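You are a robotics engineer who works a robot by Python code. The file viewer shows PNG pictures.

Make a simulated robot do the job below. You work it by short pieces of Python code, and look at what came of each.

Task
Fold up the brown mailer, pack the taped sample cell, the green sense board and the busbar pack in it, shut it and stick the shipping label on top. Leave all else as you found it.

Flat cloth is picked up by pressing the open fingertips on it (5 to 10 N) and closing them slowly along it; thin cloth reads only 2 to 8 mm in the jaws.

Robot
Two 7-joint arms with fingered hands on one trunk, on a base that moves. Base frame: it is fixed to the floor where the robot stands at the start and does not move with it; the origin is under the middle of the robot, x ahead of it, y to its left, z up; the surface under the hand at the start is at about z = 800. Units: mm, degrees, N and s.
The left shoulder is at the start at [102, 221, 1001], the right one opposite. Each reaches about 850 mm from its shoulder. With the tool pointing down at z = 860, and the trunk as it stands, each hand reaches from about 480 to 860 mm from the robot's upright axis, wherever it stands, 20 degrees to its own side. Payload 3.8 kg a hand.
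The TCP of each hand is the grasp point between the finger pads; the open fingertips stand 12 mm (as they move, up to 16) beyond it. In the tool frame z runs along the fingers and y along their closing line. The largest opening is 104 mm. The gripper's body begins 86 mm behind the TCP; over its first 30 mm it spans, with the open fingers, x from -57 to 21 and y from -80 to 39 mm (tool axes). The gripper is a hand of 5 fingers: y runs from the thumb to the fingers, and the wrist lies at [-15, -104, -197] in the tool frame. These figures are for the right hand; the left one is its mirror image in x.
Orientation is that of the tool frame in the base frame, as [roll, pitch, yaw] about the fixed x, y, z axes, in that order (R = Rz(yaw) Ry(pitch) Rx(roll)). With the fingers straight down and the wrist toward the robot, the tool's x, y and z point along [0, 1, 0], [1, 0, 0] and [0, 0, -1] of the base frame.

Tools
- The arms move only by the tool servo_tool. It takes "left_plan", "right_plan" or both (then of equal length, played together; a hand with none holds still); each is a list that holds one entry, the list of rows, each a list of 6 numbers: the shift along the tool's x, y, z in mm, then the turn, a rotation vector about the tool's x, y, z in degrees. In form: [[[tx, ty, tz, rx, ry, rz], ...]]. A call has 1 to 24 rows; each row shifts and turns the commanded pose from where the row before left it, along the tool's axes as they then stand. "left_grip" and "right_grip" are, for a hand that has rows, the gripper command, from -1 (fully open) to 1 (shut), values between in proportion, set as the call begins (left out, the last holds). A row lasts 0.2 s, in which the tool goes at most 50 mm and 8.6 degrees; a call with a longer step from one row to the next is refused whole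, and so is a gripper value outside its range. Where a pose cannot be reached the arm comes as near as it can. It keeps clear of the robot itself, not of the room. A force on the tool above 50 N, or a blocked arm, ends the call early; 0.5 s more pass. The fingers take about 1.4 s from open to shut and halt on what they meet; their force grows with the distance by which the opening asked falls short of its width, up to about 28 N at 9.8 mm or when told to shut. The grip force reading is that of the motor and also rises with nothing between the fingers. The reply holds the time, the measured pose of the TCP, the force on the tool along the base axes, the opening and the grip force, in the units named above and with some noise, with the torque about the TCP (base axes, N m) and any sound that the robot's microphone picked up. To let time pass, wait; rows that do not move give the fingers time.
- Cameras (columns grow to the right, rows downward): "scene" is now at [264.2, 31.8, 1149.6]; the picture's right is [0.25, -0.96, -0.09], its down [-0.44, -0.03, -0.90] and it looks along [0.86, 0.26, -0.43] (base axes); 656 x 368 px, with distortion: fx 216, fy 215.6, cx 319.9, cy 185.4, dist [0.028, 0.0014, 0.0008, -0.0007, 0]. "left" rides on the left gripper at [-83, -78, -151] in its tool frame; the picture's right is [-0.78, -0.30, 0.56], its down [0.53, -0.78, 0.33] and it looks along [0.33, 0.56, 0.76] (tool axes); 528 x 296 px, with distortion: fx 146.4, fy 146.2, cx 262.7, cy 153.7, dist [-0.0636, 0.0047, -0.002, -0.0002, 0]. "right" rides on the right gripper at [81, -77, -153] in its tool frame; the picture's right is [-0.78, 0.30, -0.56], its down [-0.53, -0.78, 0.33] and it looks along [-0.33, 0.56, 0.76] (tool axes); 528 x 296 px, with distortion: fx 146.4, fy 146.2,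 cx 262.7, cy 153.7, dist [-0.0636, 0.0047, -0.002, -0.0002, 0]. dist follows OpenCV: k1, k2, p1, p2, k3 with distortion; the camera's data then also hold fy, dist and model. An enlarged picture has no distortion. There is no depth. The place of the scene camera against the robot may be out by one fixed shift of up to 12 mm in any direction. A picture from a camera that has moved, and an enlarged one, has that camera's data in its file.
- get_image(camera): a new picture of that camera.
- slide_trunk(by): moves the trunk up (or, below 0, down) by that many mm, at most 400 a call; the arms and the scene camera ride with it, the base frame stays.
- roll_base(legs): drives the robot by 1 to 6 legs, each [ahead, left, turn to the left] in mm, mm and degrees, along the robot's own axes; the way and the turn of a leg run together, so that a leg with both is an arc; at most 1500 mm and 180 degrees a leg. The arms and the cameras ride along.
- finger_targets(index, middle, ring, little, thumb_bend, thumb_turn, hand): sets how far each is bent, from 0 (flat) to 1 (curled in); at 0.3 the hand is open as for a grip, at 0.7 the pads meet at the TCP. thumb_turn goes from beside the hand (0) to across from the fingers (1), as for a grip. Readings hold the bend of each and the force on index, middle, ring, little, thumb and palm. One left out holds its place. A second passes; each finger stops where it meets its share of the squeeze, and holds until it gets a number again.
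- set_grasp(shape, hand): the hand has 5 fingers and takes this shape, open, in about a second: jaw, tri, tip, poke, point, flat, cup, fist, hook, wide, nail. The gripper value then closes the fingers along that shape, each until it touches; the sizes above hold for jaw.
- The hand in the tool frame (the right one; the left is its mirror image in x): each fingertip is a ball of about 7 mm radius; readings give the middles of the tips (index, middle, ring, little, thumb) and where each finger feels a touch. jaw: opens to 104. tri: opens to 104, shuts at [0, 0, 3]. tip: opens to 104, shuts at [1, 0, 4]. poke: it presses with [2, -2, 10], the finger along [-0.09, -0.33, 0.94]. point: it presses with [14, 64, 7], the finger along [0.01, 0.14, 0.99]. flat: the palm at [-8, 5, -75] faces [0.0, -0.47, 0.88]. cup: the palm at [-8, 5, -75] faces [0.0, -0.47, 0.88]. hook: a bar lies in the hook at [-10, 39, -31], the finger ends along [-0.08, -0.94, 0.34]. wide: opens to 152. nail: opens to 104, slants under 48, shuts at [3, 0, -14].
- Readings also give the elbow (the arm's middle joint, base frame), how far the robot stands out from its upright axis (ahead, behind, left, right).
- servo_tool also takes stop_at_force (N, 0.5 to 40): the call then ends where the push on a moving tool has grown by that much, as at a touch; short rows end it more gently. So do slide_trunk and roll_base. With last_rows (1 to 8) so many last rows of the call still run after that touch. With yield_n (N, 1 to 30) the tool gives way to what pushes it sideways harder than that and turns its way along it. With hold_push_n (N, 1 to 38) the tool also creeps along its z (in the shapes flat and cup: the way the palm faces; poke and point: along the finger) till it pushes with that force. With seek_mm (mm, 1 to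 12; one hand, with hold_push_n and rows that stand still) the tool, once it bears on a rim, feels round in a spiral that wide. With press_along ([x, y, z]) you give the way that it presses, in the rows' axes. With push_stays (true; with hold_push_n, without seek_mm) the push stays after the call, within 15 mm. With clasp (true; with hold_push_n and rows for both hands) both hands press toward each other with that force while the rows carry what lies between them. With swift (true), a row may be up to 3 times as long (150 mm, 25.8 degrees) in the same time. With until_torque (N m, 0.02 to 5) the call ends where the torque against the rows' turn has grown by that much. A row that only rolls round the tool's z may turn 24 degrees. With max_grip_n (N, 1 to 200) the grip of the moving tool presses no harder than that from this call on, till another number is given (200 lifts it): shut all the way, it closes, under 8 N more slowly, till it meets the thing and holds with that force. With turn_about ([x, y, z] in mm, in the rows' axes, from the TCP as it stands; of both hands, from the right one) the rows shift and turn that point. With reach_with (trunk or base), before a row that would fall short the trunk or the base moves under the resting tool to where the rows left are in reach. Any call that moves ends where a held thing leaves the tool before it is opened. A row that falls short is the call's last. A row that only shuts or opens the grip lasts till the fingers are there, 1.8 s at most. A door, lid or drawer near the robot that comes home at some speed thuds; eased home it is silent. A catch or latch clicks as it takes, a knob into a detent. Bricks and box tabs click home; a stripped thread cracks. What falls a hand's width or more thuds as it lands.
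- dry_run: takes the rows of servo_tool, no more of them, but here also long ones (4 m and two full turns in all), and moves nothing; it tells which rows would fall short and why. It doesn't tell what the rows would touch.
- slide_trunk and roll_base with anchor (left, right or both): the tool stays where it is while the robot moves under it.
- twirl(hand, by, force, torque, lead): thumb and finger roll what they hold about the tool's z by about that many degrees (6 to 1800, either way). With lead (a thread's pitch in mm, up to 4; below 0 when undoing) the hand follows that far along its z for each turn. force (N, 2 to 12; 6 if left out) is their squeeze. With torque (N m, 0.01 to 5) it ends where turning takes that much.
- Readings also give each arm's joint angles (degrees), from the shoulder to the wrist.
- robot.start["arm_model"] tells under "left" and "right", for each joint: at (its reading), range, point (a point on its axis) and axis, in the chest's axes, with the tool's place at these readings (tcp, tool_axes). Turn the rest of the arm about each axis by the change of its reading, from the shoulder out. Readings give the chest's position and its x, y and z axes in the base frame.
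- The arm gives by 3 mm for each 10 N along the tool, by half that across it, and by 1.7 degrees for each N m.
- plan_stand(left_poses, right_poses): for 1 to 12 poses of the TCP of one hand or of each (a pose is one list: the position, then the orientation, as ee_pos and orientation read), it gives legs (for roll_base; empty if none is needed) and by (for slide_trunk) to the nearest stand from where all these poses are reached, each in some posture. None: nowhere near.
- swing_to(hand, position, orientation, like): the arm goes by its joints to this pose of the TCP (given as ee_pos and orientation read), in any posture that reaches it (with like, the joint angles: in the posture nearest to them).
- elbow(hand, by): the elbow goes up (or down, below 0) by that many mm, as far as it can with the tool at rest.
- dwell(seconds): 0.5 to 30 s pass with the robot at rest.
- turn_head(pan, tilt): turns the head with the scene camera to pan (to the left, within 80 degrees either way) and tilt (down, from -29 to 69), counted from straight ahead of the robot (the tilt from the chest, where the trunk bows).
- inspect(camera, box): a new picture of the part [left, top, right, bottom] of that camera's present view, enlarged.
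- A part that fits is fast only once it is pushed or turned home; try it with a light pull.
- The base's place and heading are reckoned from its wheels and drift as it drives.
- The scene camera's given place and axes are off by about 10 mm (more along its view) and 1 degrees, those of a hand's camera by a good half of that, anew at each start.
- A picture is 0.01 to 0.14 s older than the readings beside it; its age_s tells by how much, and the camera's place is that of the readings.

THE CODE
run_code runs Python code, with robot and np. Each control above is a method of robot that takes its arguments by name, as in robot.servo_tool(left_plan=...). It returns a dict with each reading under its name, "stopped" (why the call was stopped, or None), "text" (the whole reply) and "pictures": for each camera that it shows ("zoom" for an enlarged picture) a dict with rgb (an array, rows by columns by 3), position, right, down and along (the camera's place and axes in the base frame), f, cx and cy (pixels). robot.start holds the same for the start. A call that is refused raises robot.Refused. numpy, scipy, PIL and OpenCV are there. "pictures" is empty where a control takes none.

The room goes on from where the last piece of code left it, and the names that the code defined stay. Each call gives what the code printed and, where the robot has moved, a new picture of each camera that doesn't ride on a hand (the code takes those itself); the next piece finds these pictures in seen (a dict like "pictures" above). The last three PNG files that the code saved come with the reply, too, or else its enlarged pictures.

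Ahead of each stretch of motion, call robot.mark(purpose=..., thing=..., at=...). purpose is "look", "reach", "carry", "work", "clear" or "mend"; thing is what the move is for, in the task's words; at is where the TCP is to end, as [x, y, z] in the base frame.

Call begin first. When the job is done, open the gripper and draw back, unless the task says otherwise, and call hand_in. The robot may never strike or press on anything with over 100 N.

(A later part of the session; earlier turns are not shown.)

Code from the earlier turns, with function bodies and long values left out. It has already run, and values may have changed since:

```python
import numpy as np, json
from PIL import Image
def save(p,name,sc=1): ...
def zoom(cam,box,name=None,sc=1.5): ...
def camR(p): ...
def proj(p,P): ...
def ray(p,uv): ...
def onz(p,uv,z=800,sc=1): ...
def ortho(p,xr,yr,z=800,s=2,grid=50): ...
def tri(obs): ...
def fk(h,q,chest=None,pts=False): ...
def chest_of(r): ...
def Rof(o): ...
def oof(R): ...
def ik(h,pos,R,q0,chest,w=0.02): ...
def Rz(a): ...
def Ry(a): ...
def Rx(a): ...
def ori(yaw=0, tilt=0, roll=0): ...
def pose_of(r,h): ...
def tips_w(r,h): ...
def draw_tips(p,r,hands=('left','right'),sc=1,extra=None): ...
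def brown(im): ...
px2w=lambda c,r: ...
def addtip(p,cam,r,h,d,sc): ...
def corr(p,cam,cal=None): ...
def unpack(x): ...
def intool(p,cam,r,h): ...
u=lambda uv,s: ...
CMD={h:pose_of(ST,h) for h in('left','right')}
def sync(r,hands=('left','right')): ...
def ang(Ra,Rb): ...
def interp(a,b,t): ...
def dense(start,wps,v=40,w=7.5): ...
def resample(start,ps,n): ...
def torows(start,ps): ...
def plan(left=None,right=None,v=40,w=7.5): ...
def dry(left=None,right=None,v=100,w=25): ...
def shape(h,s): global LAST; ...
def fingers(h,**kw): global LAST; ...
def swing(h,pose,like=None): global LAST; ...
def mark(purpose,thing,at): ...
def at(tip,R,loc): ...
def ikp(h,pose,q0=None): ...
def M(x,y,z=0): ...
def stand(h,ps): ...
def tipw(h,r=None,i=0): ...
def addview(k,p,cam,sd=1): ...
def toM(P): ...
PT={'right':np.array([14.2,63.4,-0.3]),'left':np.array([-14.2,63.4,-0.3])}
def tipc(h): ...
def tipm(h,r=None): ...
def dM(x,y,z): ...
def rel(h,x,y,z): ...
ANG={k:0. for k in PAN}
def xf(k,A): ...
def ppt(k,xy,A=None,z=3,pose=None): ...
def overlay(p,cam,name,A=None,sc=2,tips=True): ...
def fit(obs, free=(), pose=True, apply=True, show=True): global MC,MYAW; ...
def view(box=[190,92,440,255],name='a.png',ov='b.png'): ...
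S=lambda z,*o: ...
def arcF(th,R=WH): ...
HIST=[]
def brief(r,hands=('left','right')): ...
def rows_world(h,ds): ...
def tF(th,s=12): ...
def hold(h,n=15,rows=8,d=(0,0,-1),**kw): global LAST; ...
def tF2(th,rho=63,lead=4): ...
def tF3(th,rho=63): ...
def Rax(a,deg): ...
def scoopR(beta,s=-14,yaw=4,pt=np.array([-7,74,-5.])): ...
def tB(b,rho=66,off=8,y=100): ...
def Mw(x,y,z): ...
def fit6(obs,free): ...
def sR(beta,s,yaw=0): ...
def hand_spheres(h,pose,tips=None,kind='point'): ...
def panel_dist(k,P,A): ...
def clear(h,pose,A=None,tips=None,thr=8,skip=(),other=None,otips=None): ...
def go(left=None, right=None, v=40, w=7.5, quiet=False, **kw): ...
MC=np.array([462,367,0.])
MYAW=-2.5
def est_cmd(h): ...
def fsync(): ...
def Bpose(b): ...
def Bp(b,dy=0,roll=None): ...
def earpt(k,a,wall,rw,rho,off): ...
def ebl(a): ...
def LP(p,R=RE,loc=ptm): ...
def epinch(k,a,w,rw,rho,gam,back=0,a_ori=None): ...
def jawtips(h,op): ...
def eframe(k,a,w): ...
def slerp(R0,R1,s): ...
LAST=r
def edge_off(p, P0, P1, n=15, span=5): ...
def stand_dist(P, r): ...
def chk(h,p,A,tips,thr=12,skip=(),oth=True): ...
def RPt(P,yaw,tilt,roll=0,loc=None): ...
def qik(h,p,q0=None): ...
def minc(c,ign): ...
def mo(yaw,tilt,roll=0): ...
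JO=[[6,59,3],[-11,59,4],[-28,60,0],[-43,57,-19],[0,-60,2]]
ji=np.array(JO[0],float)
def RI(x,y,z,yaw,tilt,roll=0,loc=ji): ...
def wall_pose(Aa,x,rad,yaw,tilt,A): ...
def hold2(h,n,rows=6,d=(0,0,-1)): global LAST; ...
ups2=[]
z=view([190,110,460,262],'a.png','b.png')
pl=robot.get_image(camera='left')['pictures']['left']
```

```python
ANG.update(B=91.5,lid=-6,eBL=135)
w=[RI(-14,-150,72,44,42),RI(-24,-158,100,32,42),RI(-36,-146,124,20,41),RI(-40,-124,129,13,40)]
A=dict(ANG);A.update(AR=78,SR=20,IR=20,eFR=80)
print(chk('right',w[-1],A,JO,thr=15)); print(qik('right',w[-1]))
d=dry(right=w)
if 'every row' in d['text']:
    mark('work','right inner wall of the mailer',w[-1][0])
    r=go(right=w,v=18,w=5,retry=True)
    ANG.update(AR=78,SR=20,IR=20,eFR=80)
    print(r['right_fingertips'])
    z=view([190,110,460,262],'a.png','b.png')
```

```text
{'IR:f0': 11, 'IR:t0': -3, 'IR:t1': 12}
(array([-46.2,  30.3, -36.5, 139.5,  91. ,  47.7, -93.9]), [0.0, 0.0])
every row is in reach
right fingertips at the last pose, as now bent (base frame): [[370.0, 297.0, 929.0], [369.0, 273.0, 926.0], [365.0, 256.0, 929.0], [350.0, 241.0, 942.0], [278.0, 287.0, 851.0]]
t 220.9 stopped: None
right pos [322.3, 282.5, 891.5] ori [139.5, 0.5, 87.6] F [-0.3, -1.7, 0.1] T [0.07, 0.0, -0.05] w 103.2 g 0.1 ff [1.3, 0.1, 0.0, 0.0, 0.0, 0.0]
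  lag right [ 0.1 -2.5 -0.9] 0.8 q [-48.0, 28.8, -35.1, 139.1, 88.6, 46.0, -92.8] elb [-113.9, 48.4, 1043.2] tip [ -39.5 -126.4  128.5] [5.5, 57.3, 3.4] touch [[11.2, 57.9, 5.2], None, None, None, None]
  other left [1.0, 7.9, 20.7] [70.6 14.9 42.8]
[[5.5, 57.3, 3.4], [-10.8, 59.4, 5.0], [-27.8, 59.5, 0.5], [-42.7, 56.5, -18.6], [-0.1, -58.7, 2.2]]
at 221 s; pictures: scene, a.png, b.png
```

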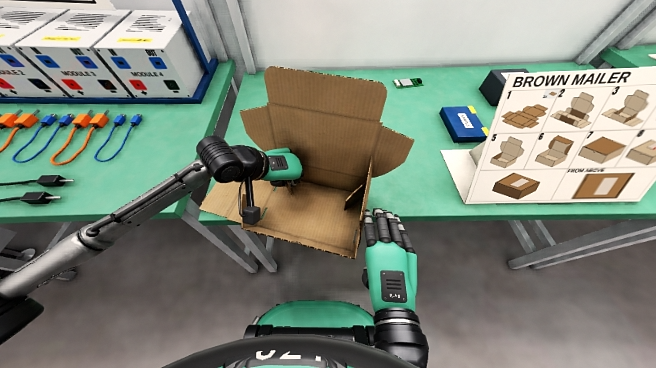

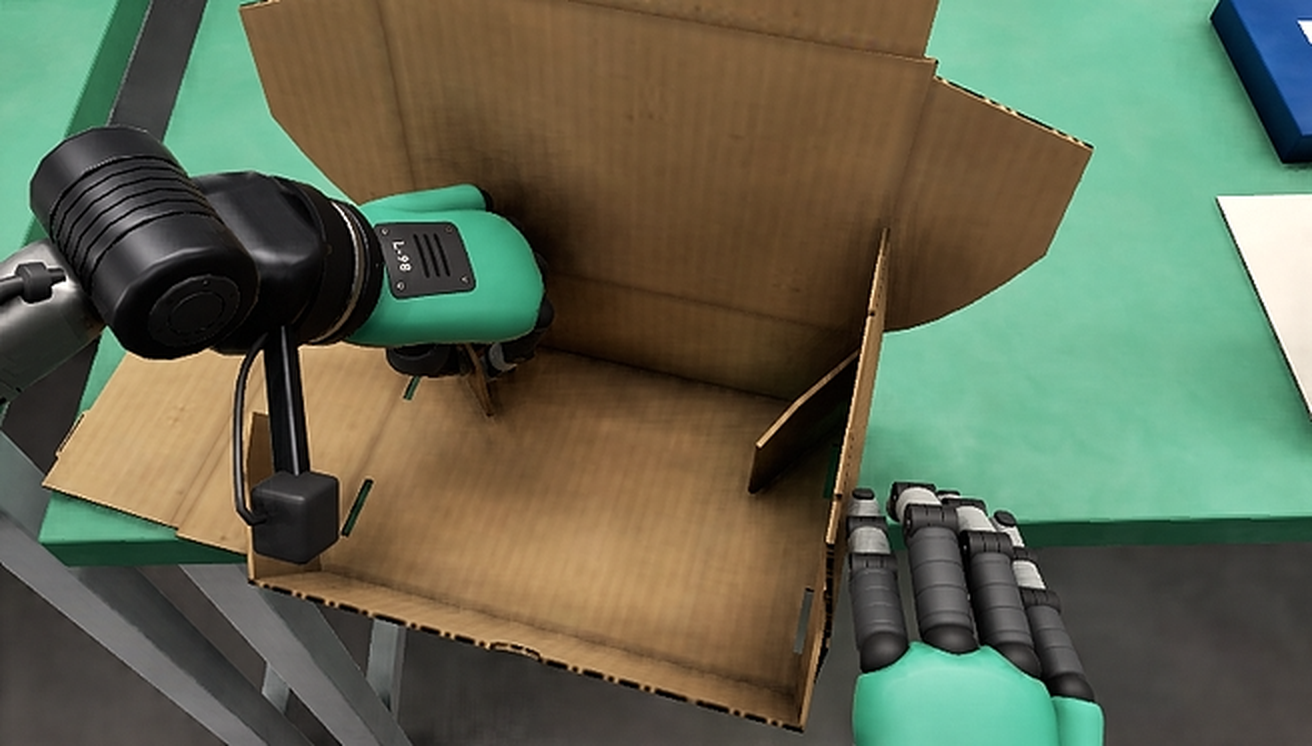

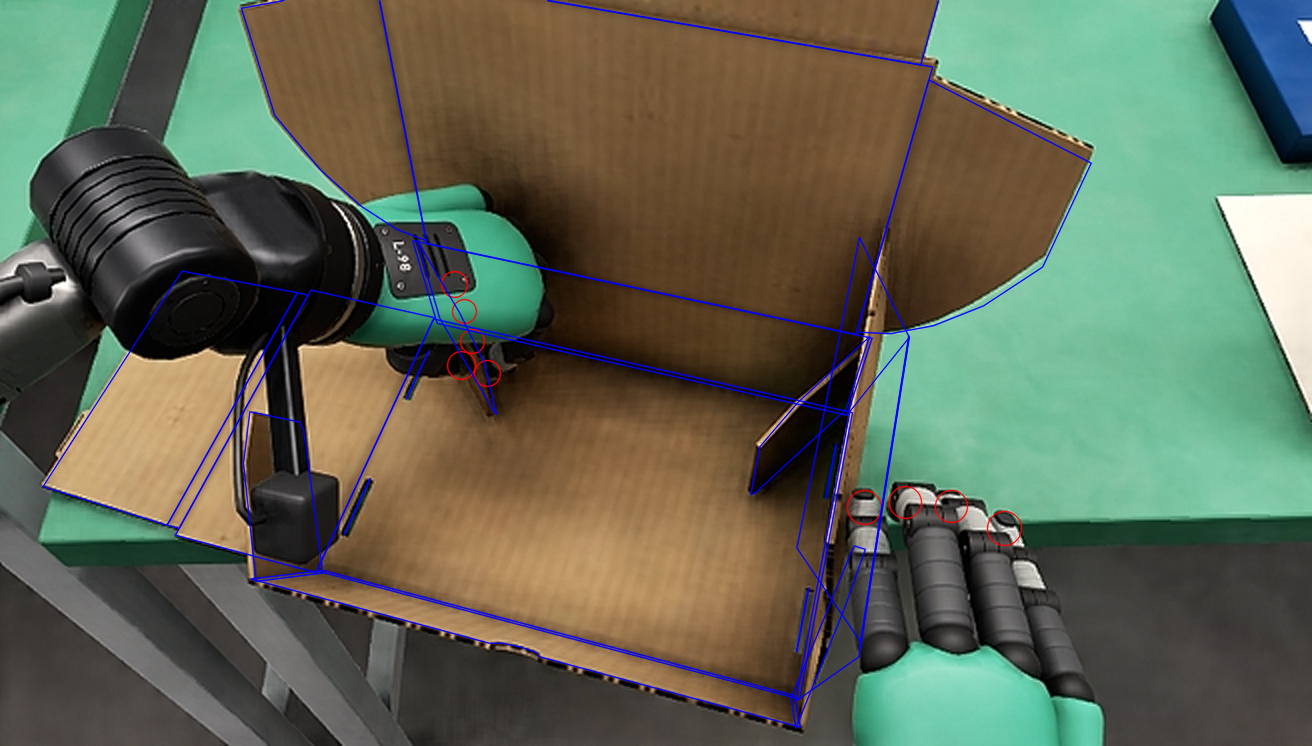

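```python
est_cmd('left'); l0=CMD['left']; r0=CMD['right']; print(l0[0])
lm=pose_of(LAST,'left')
piv=np.array([495.,463.,0])
def rotp(p,deg,piv=piv,dz=0,dxy=(0,0)):
    Q=Rz(deg); return (piv+Q@(p[0]-piv)+np.array([dxy[0],dxy[1],dz]),Q@p[1])
l1=(np.array([493.5,463.5,850.0]),lm[1])
r1=(r0[0]+dM(0,-5,0),r0[1])
Ls=[l1]+[rotp(l1,a) for a in (4,8,12,17)]; Rs=[r1]+[rotp(r1,a) for a in (4,8,12,17)]
d=dry(left=Ls,right=Rs)
if 'every row' in d['text']:
    mark('mend','turn the mailer square on the bench',Ls[-1][0])
    r=go(left=Ls,right=Rs,v=14,w=3,retry=True)
    MC[:2]=(piv+Rz(17)@(MC-piv))[:2]; MYAW+=17
    ANG.update(AR=88,SR=4,IR=4,eFR=88,eBR=89,B=89,lid=-2)
    z=view([190,100,460,252],'a.png','b.png')
```

```text
[494.9 460.6 832.2]
every row is in reach
left fingertips at the last pose, as now bent (base frame): [[487.0, 456.0, 845.0], [499.0, 468.0, 853.0], [510.0, 477.0, 861.0], [517.0, 483.0, 876.0], [485.0, 470.0, 850.0]]
right fingertips at the last pose, as now bent (base frame): [[424.0, 254.0, 926.0], [430.0, 239.0, 926.0], [432.0, 222.0, 929.0], [421.0, 204.0, 942.0], [339.0, 226.0, 852.0]]
t 224.1 stopped: None
left pos [489.4, 463.3, 850.8] ori [-179.2, -17.5, 37.8] F [0.7, 1.3, 0.6] T [-0.07, 0.1, -0.03] w 0.0 g 28.1 ff [14.2, 7.3, 2.4, 0.1, 23.9, 0.0]
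right pos [380.0, 237.6, 890.6] ori [139.7, 0.3, 104.7] F [0.4, -0.9, -0.4] T [0.01, -0.01, -0.04] w 101.9 g 0.0 ff [0.6, 0.1, 0.0, 0.0, 0.0, 0.0]
  lag left [-4.   0.3  0.8] 1.2 q [21.8, 35.1, -44.4, 118.5, 22.4, -66.8, -3.1] elb [181.0, 766.6, 991.1] tip [81.  27.1 50.7] [-6.1, 3.1, 4.7] touch [[-5.8, 0.2, 4.1], [11.1, -1.1, 2.8], [26.6, -0.4, -2.1], None, [0.4, -3.1, 2.6]]
  lag right [-2.   0.3 -1.8] 0.5 q [-44.0, 49.3, -15.0, 139.8, 112.0, 29.1, -87.8] elb [-47.4, -40.8, 1073.0] tip [  21.2 -142.4  127.4] [5.9, 58.7, 2.9] touch [[11.6, 61.5, 4.7], None, None, None, None]
at 224 s; pictures: scene, a.png, b.png
```

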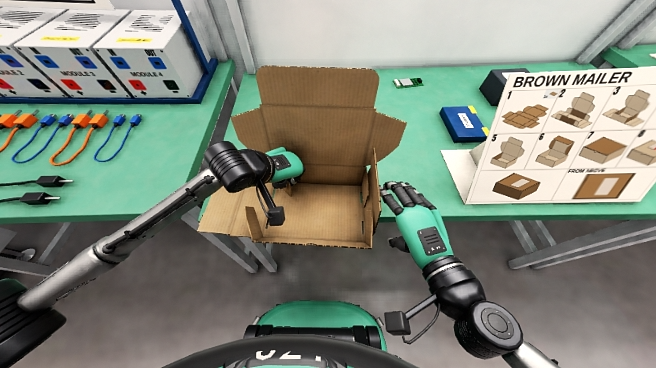

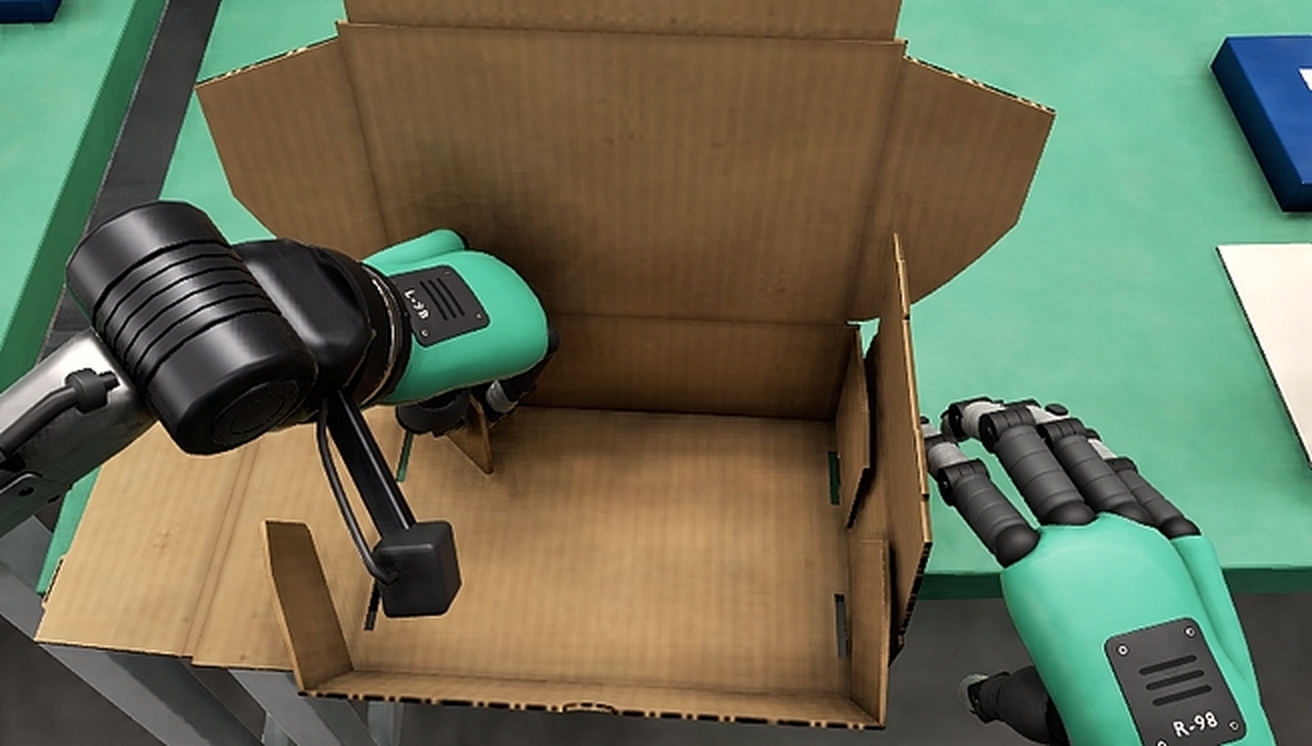

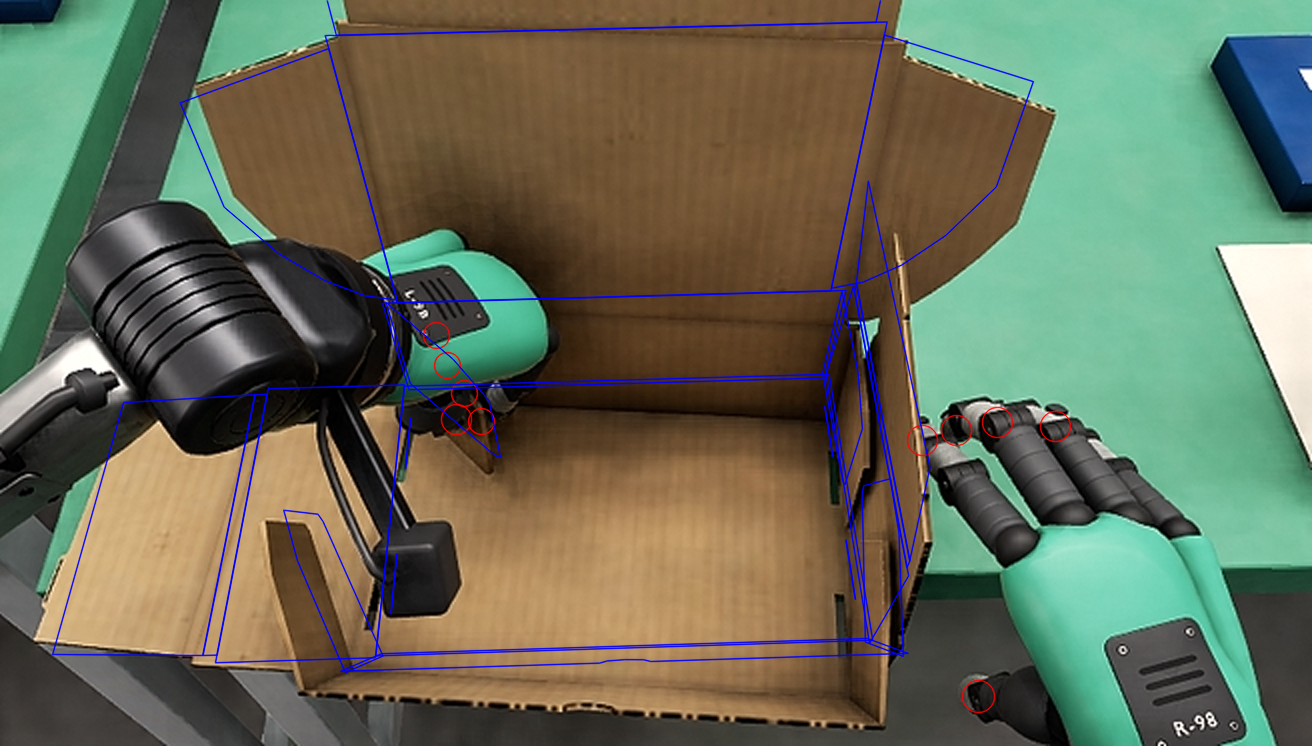

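```python
obs=S(z,('IL',(-76.3,286.5),(35,640)),('AL',(-83.3,204),(193,662)),('dR',(287.6,-183),(1054,113)),('dL',(287.6,183),(196,88)),('dR',(228.6,-183),(1018,222)),('dL',(228.6,183),(233,193)),('base',(-60,119),(370,628)),('base',(26,119),(401,480)),('base',(-60,-119),(843,655)),('base',(26,-119),(836,503)),('base',(60,-119),(832,452)),('base',(82.3,-100),(790,419)),('F',(-159.6,-122),(882,725)),('lid',(318.2,-114),(905,42)),('lid',(318.2,114),(338,23)),('IR',(76.3,-286.5),(896,234)),('IR',(-76.3,-286.5),(929,541)),('B',(159.6,-114),(850,323)),('AR',(83.3,-204),(877,334)))
fit(obs,free=('B','lid','F','AR','IR'))
overlay(z,'scene','b.png')
print(toM(np.array(LAST['left_ee_pos'])),toM(tipw('right')),toM(tipw('right',None,4)))
try: print(fit6(obs,('B','lid','F','AR','IR')))
except Exception as e: print('fit6',e)
print(MC,MYAW,ANG)
```

```text
pose [442.4 389.5  -3.4] {'B': np.float64(82.9), 'lid': np.float64(0.7), 'F': np.float64(63.1), 'AR': np.float64(84.1), 'IR': np.float64(7.7)} res [ 0.2  0.3 -0.6  0.7 -0.2  1.1  2.  -1.9 -1.7  1.3  2.9  0.1 -0.   0.3 -0.2  0.9 -0.4  0.1 -0.7  0.4  0.1 -0.9  4.1 -1.9  0.1  0.  -0.9  0.6  2.   0.5  0.2 -1.6 -0.3
 -0.6 -4.2  0.2  0.3 -0.6]
[42.5 76.5 51.8] [ -10.8 -135.   127.3] [ -94.4 -169.1   52. ]
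[441.9 389.4 800.4  -3.5   0.4  -0.2  83.3   0.2  63.7  84.5   6.9] [ 0.2  0.3 -0.8  0.7  0.7  0.5  0.3 -1.9 -0.8  1.   1.7  0.1 -0.3  0.3 -0.4  0.5 -0.2  0.4 -0.2  0.1  0.6 -1.4  4.6 -2.6 -0.1 -0.  -0.8  0.1  0.3  0.4  0.5 -2.  -0.5
  0.4 -3.7  0.   0.2 -1.1]
(array([441.9, 389.4, 800.4,  -3.5,   0.4,  -0.2,  83.3,   0.2,  63.7,  84.5,   6.9]), <function fit6.<locals>.<lambda> at 0x7fa40a50a980>)
[442.4 389.5   0. ] -3.41483597471979 {'base': 0.0, 'F': np.float64(63.05319353155982), 'B': np.float64(82.90122974037223), 'lid': np.float64(0.6512094534940416), 'tuck': 0.0, 'eFL': 66, 'eBL': 135, 'AL': 0.0, 'SL': 0.0, 'IL': 0.0, 'dL': 0.0, 'eFR': 88, 'eBR': 89, 'AR': np.float64(84.0637350560955), 'SR': 4, 'IR': np.float64(7.729933741563633), 'dR': 0.0}
at 224 s; pictures: b.png
```

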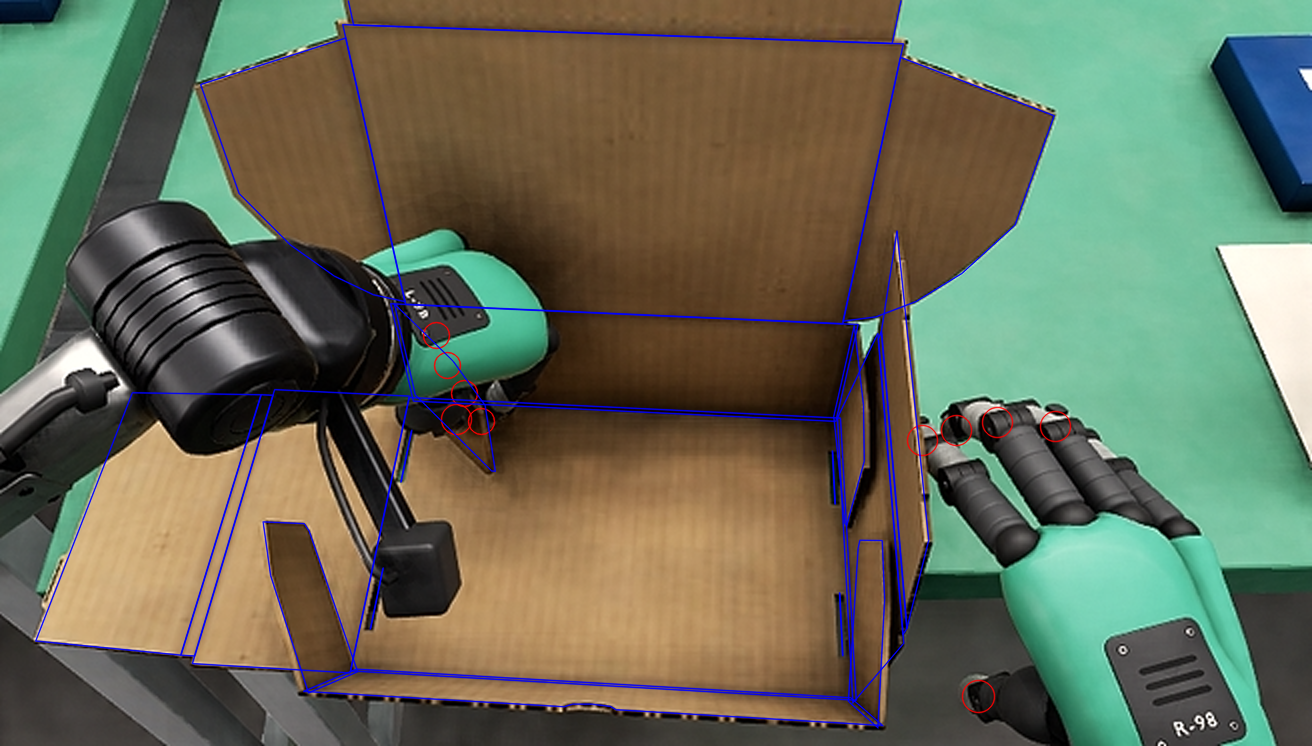

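```python
mark('work','right inner wall of the mailer',LAST['right_ee_pos'])
r=robot.roll_base(legs=[[-115,0,0]],anchor='both'); LAST=r; HIST.append(r); brief(r); print(r['robot x, y, heading'])
sync(r)
mark('work','hold the mailer down by its left back ear',LAST['left_ee_pos'])
r=hold2('left',20,9)
z=view([210,95,450,230],'a.png','b.png')
```

```text
t 227.7 stopped: None
left pos [487.4, 462.2, 851.2] ori [-179.1, -17.5, 37.8] F [1.2, -0.2, 1.3] T [-0.03, 0.05, -0.06] w 0.0 g 28.4 ff [13.8, 7.4, 3.6, 0.2, 24.8, 0.0]
right pos [379.0, 238.4, 890.5] ori [139.7, 0.3, 104.7] F [0.0, -0.4, 0.8] T [0.04, 0.04, -0.01] w 104.2 g 0.0 ff [0.7, 0.0, 0.1, 0.0, 0.0, 0.0]
[-61.6, 394.0, -0.4]
t 230.0 stopped: None
left pos [486.2, 461.5, 847.1] ori [179.9, -18.8, 37.8] F [-5.3, 1.0, 19.4] T [0.15, -0.42, -0.1] w 0.0 g 27.9 ff [18.3, 7.9, 7.7, 2.4, 29.5, 0.1]
at 230 s; pictures: scene, a.png, b.png
```

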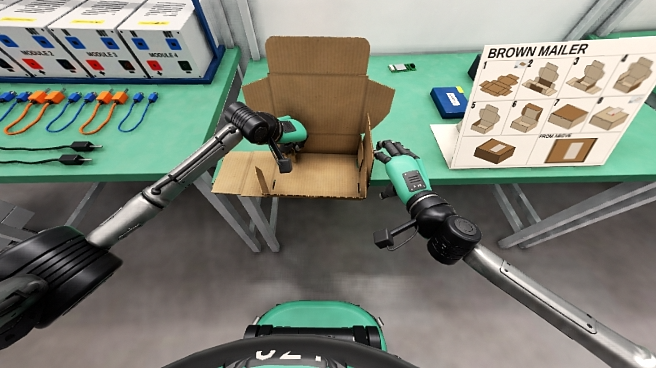

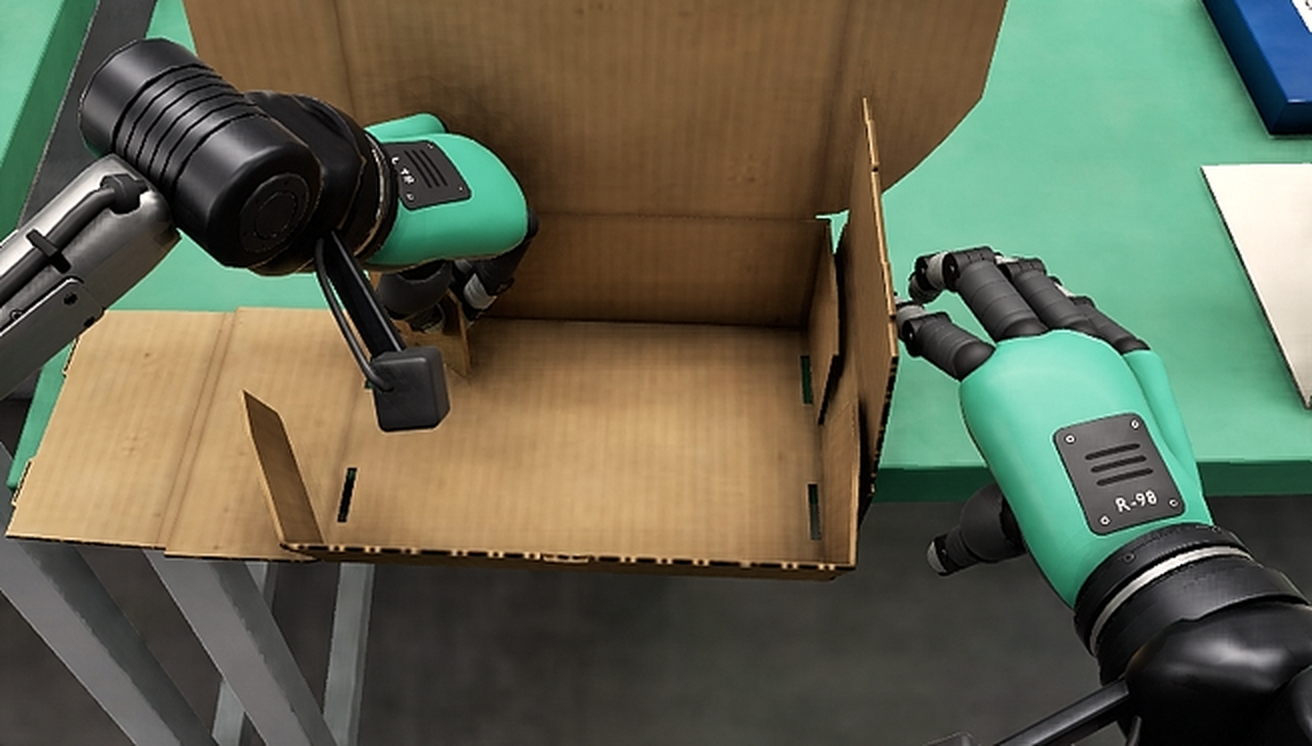

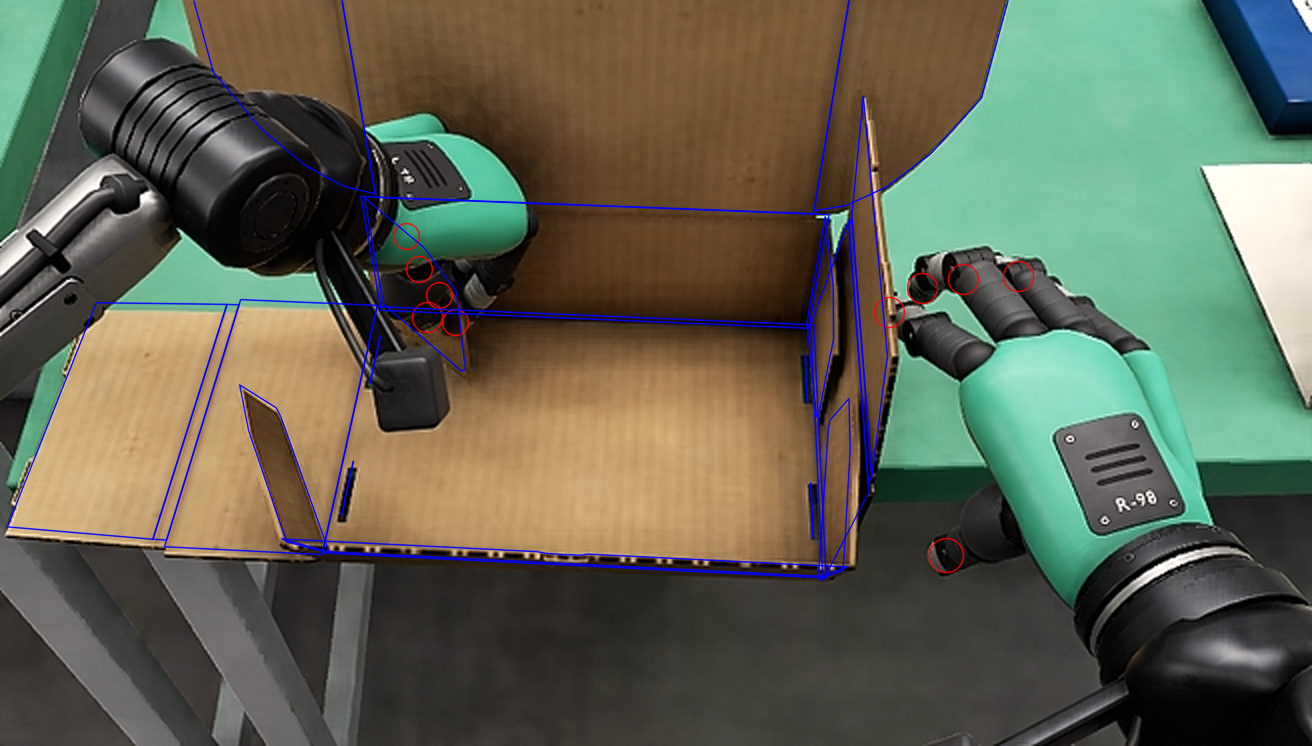

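```python
obs=S(z,('IL',(-76.3,286.5),(7,535)),('AL',(-83.3,204),(165,553)),('AL',(83.3,204),(238,307)),('dR',(228.6,-183),(983,100)),('base',(-60,119),(342,521)),('base',(-26,119),(352,468)),('base',(-60,-119),(816,539)),('base',(-26,-119),(812,485)),('base',(26,-119),(809,403)),('base',(60,-119),(805,356)),('F',(-159.6,-122),(852,566)),('IR',(76.3,-286.5),(864,98)),('IR',(-76.3,-286.5),(896,356)),('B',(159.6,-114),(818,216)),('AR',(83.3,-204),(850,225)))
fit(obs,free=('B','F','AR','IR'))
print(toM(tipw('right')),toM(tipw('right',None,4)))
w=[RI(-26,-128,128,14,40),RI(-40,-114,130,10,40),RI(-41,-101,129,8,40),RI(-41,-92,127,8,40)]
A=dict(ANG);A.update(AR=90,SR=25,IR=25,eFR=95)
print(chk('right',w[-1],A,JO,thr=15),toM(w[-1][0]+w[-1][1]@np.array(JO[4]))); print(qik('right',w[-1]))
d=dry(right=w)
if 'every row' in d['text']:
    mark('work','right inner wall of the mailer',w[-1][0])
    r=go(right=w,v=12,w=4,retry=True)
    ANG.update(AR=90,SR=25,IR=25,eFR=95)
    print(r['right_fingertips'])
    z=view([260,100,420,220],'a.png','b.png')
    pl=robot.get_image(camera='right')['pictures']['right']; Image.fromarray(pl['rgb']).resize((1056,592)).save('c.png')
```

```text
pose [440.  388.7  -2.9] {'B': np.float64(83.5), 'F': np.float64(64.1), 'AR': np.float64(83.5), 'IR': np.float64(8.3)} res [-0.2  0.2  0.1  0.6  0.3 -1.3 -0.8  0.2  0.4  0.2  1.  -0.9 -0.1  0.8  0.4 -0.4 -0.5  0.8  0.2  0.   0.2  0.   0.7 -0.2 -0.7  0.8 -2.5  0.1  0.  -1.2]
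[ -16.2 -135.5  123. ] [ -96.2 -167.7   53.2]
{'F:thumb': 14, 'F:thtip': 12, 'eFR:thtip': 15, 'IR:t0': 3, 'IR:t1': 13} [-131.1 -110.7   51.3]
(array([ -12.1,   35.8,  -36.3,  129.3,  129.6,   45.4, -108.9]), [0.0, 0.0])
every row is in reach
right fingertips at the last pose, as now bent (base frame): [[390.0, 296.0, 918.0], [398.0, 280.0, 926.0], [396.0, 263.0, 929.0], [383.0, 247.0, 942.0], [305.0, 283.0, 852.0]]
t 231.9 stopped: None
right pos [347.1, 285.4, 894.1] ori [139.7, -0.3, 94.6] F [0.3, -3.0, 0.7] T [0.13, -0.01, -0.12] w 103.4 g 0.0 ff [2.8, 0.1, 0.0, 0.0, 0.1, 0.1]
  lag right [-1.  -3.2  3.7] 0.7 q [-12.4, 36.6, -36.5, 130.0, 128.9, 46.0, -107.7] elb [-83.6, 13.5, 983.4] tip [-41.8 -95.9 131. ] [5.5, 58.6, 2.8] touch [[9.1, 56.8, 4.1], None, None, None, None]
  other left [-5.1, 2.7, 20.2] [81.7 16.9 47.7]
[[5.5, 58.6, 2.8], [-10.8, 59.4, 5.0], [-27.8, 59.5, 0.5], [-42.7, 56.5, -18.6], [-0.1, -58.7, 2.2]]
at 232 s; pictures: scene, a.png, b.png, c.png
```

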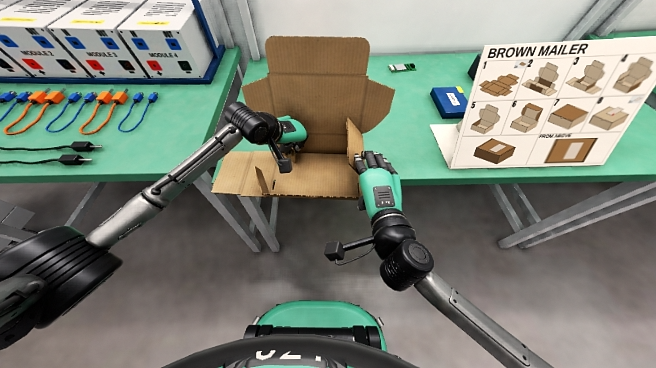

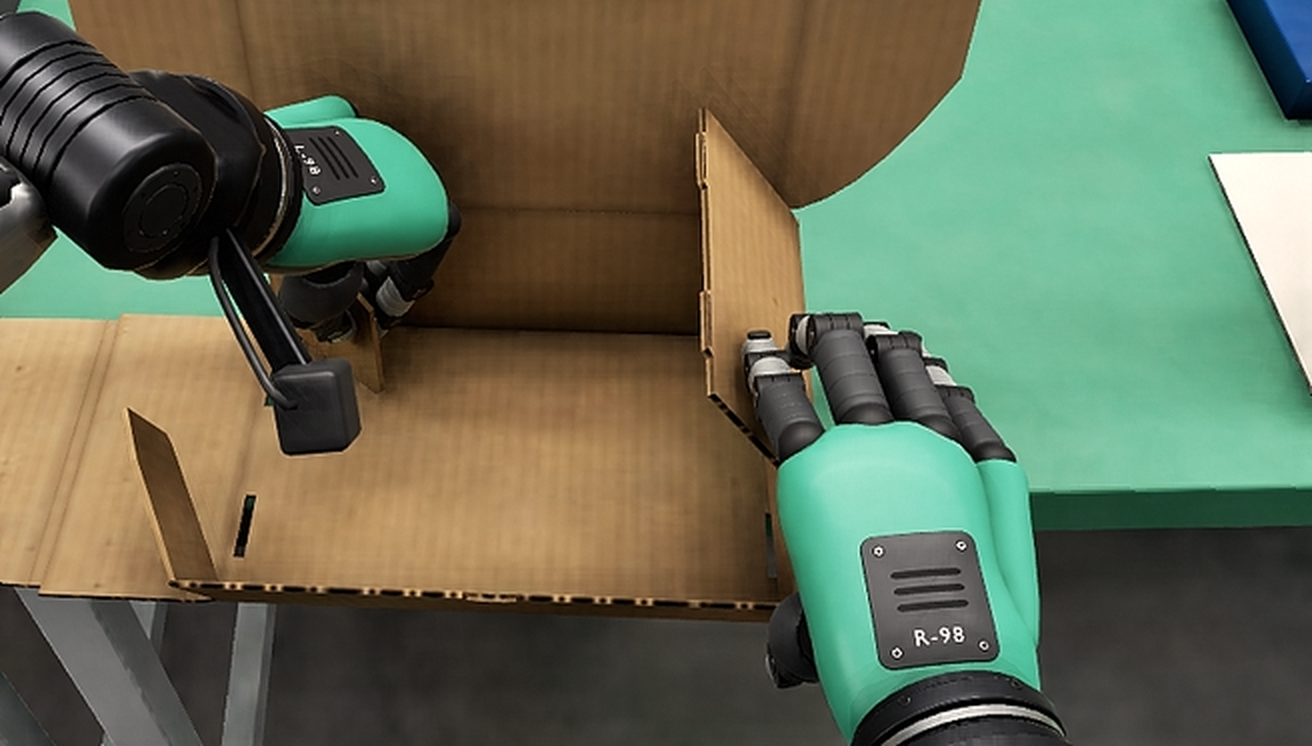

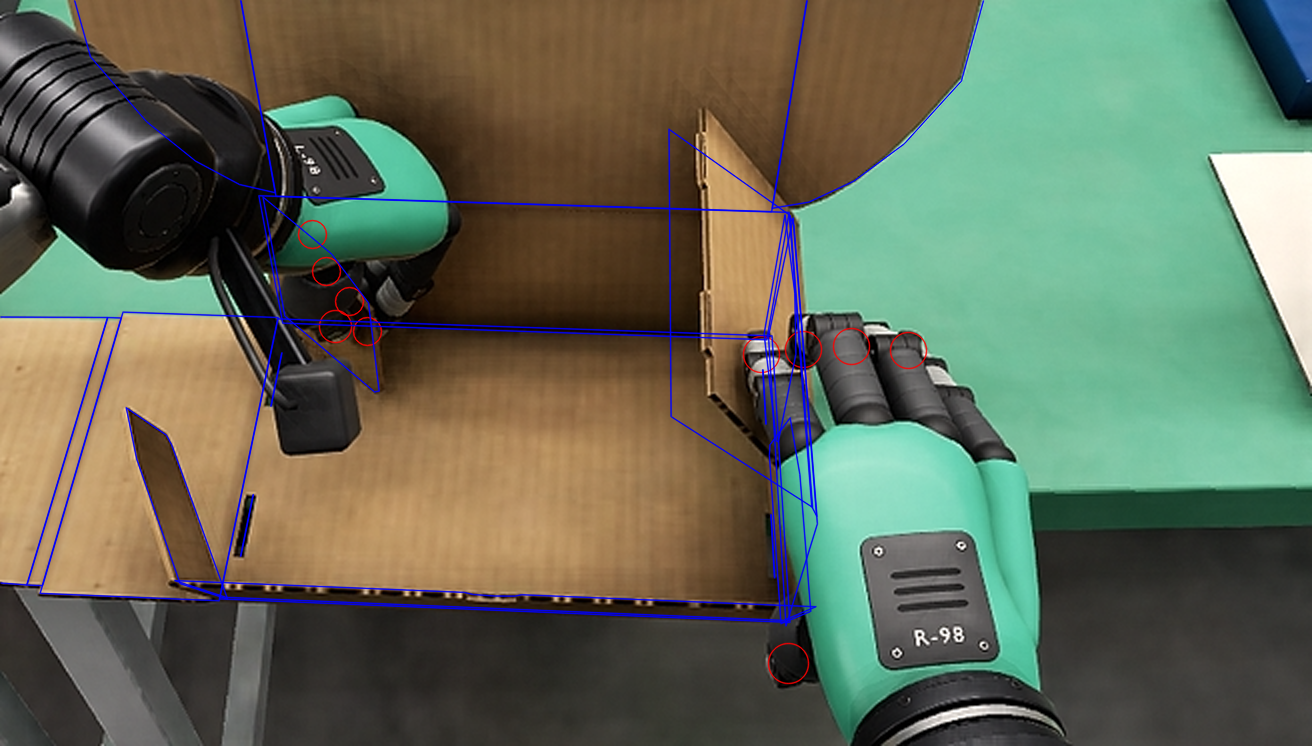

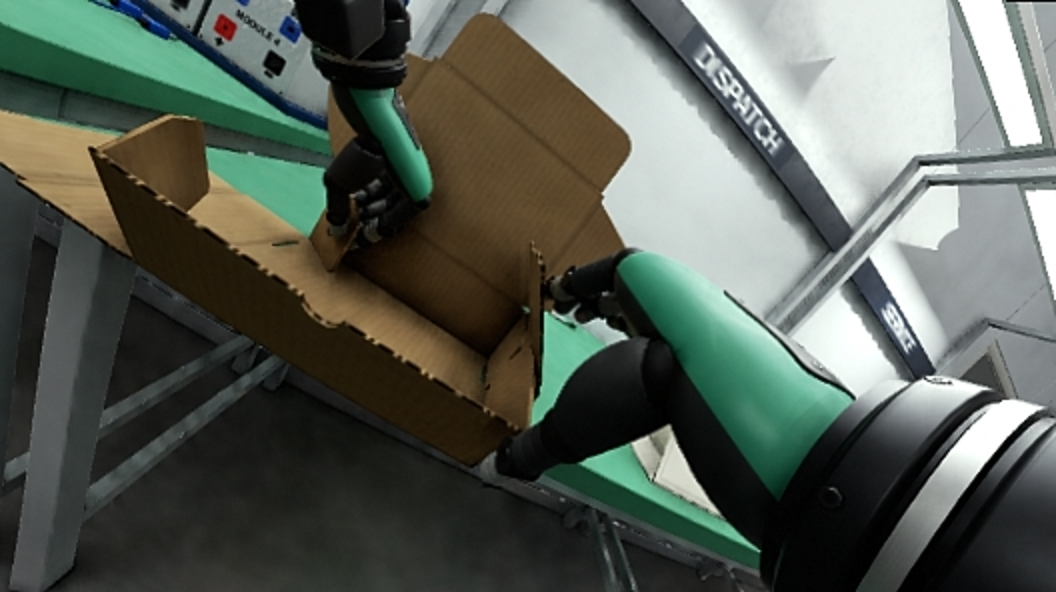

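```python
w=[RI(-37,-90,125,8,50)]
mark('work','front wall of the mailer',w[-1][0])
r=go(right=w,v=10,w=4,retry=True)
print(toM(tipw('right',None,4)),r['right_finger forces'])
r=fingers('right',thumb_bend=0.52,little=0.02)
r=LAST; print(toM(tipw('right')),toM(tipw('right',None,4)),r['right_finger forces'],r['right_fingertips'])
def rcam(name='c.png',cam='right',box=None):
    p=(robot.inspect(camera=cam,box=box)['pictures']['zoom'] if box else robot.get_image(camera=cam)['pictures'][cam])
    im=Image.fromarray(p['rgb']); im.resize((im.width*2,im.height*2),Image.BICUBIC).save(name); return p
ANG.update(F=86,SR=23,IR=23,eFR=90)
z=view([260,100,420,220],'a.png','b.png'); pr=rcam()
```

```text
t 232.9 stopped: None
right pos [357.5, 289.1, 884.3] ori [129.4, 0.0, 94.9] F [-1.0, -2.6, 0.6] T [0.09, -0.1, -0.07] w 103.1 g 0.1 ff [2.7, 0.0, 0.0, 0.1, 0.0, 0.0]
  lag right [-1.5 -2.   3.6] 0.6 q [-14.6, 32.3, -36.0, 121.4, 103.2, 39.3, -88.0] elb [-93.2, 33.6, 976.5] tip [-38.8 -92.3 129. ] [6.5, 58.6, 3.3] touch [[9.8, 55.8, 5.7], None, None, None, None]
  other left [-4.7, 1.6, 19.4] [81.6 17.  47.6]
[-112.6 -108.5   38.5] [2.7, 0.0, 0.0, 0.1, 0.0, 0.0]
right [[6.2, 59.0, 2.4], [-10.8, 59.4, 5.0], [-27.8, 59.5, 0.5], [-49.0, 64.4, -23.5], [6.8, -20.6, 1.1]] [0.29, 0.3, 0.3, 0.19, 0.57, 0.97] [2.3, 0.1, 0.1, 0.0, 1.7, 0.1] None
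[-39.5 -91.6 127.9] [-91.  -98.   67.5] [2.3, 0.1, 0.1, 0.0, 1.7, 0.1] [[6.2, 59.0, 2.4], [-10.8, 59.4, 5.0], [-27.8, 59.5, 0.5], [-49.0, 64.4, -23.5], [6.8, -20.6, 1.1]]
at 234 s; pictures: scene, a.png, b.png, c.png
```

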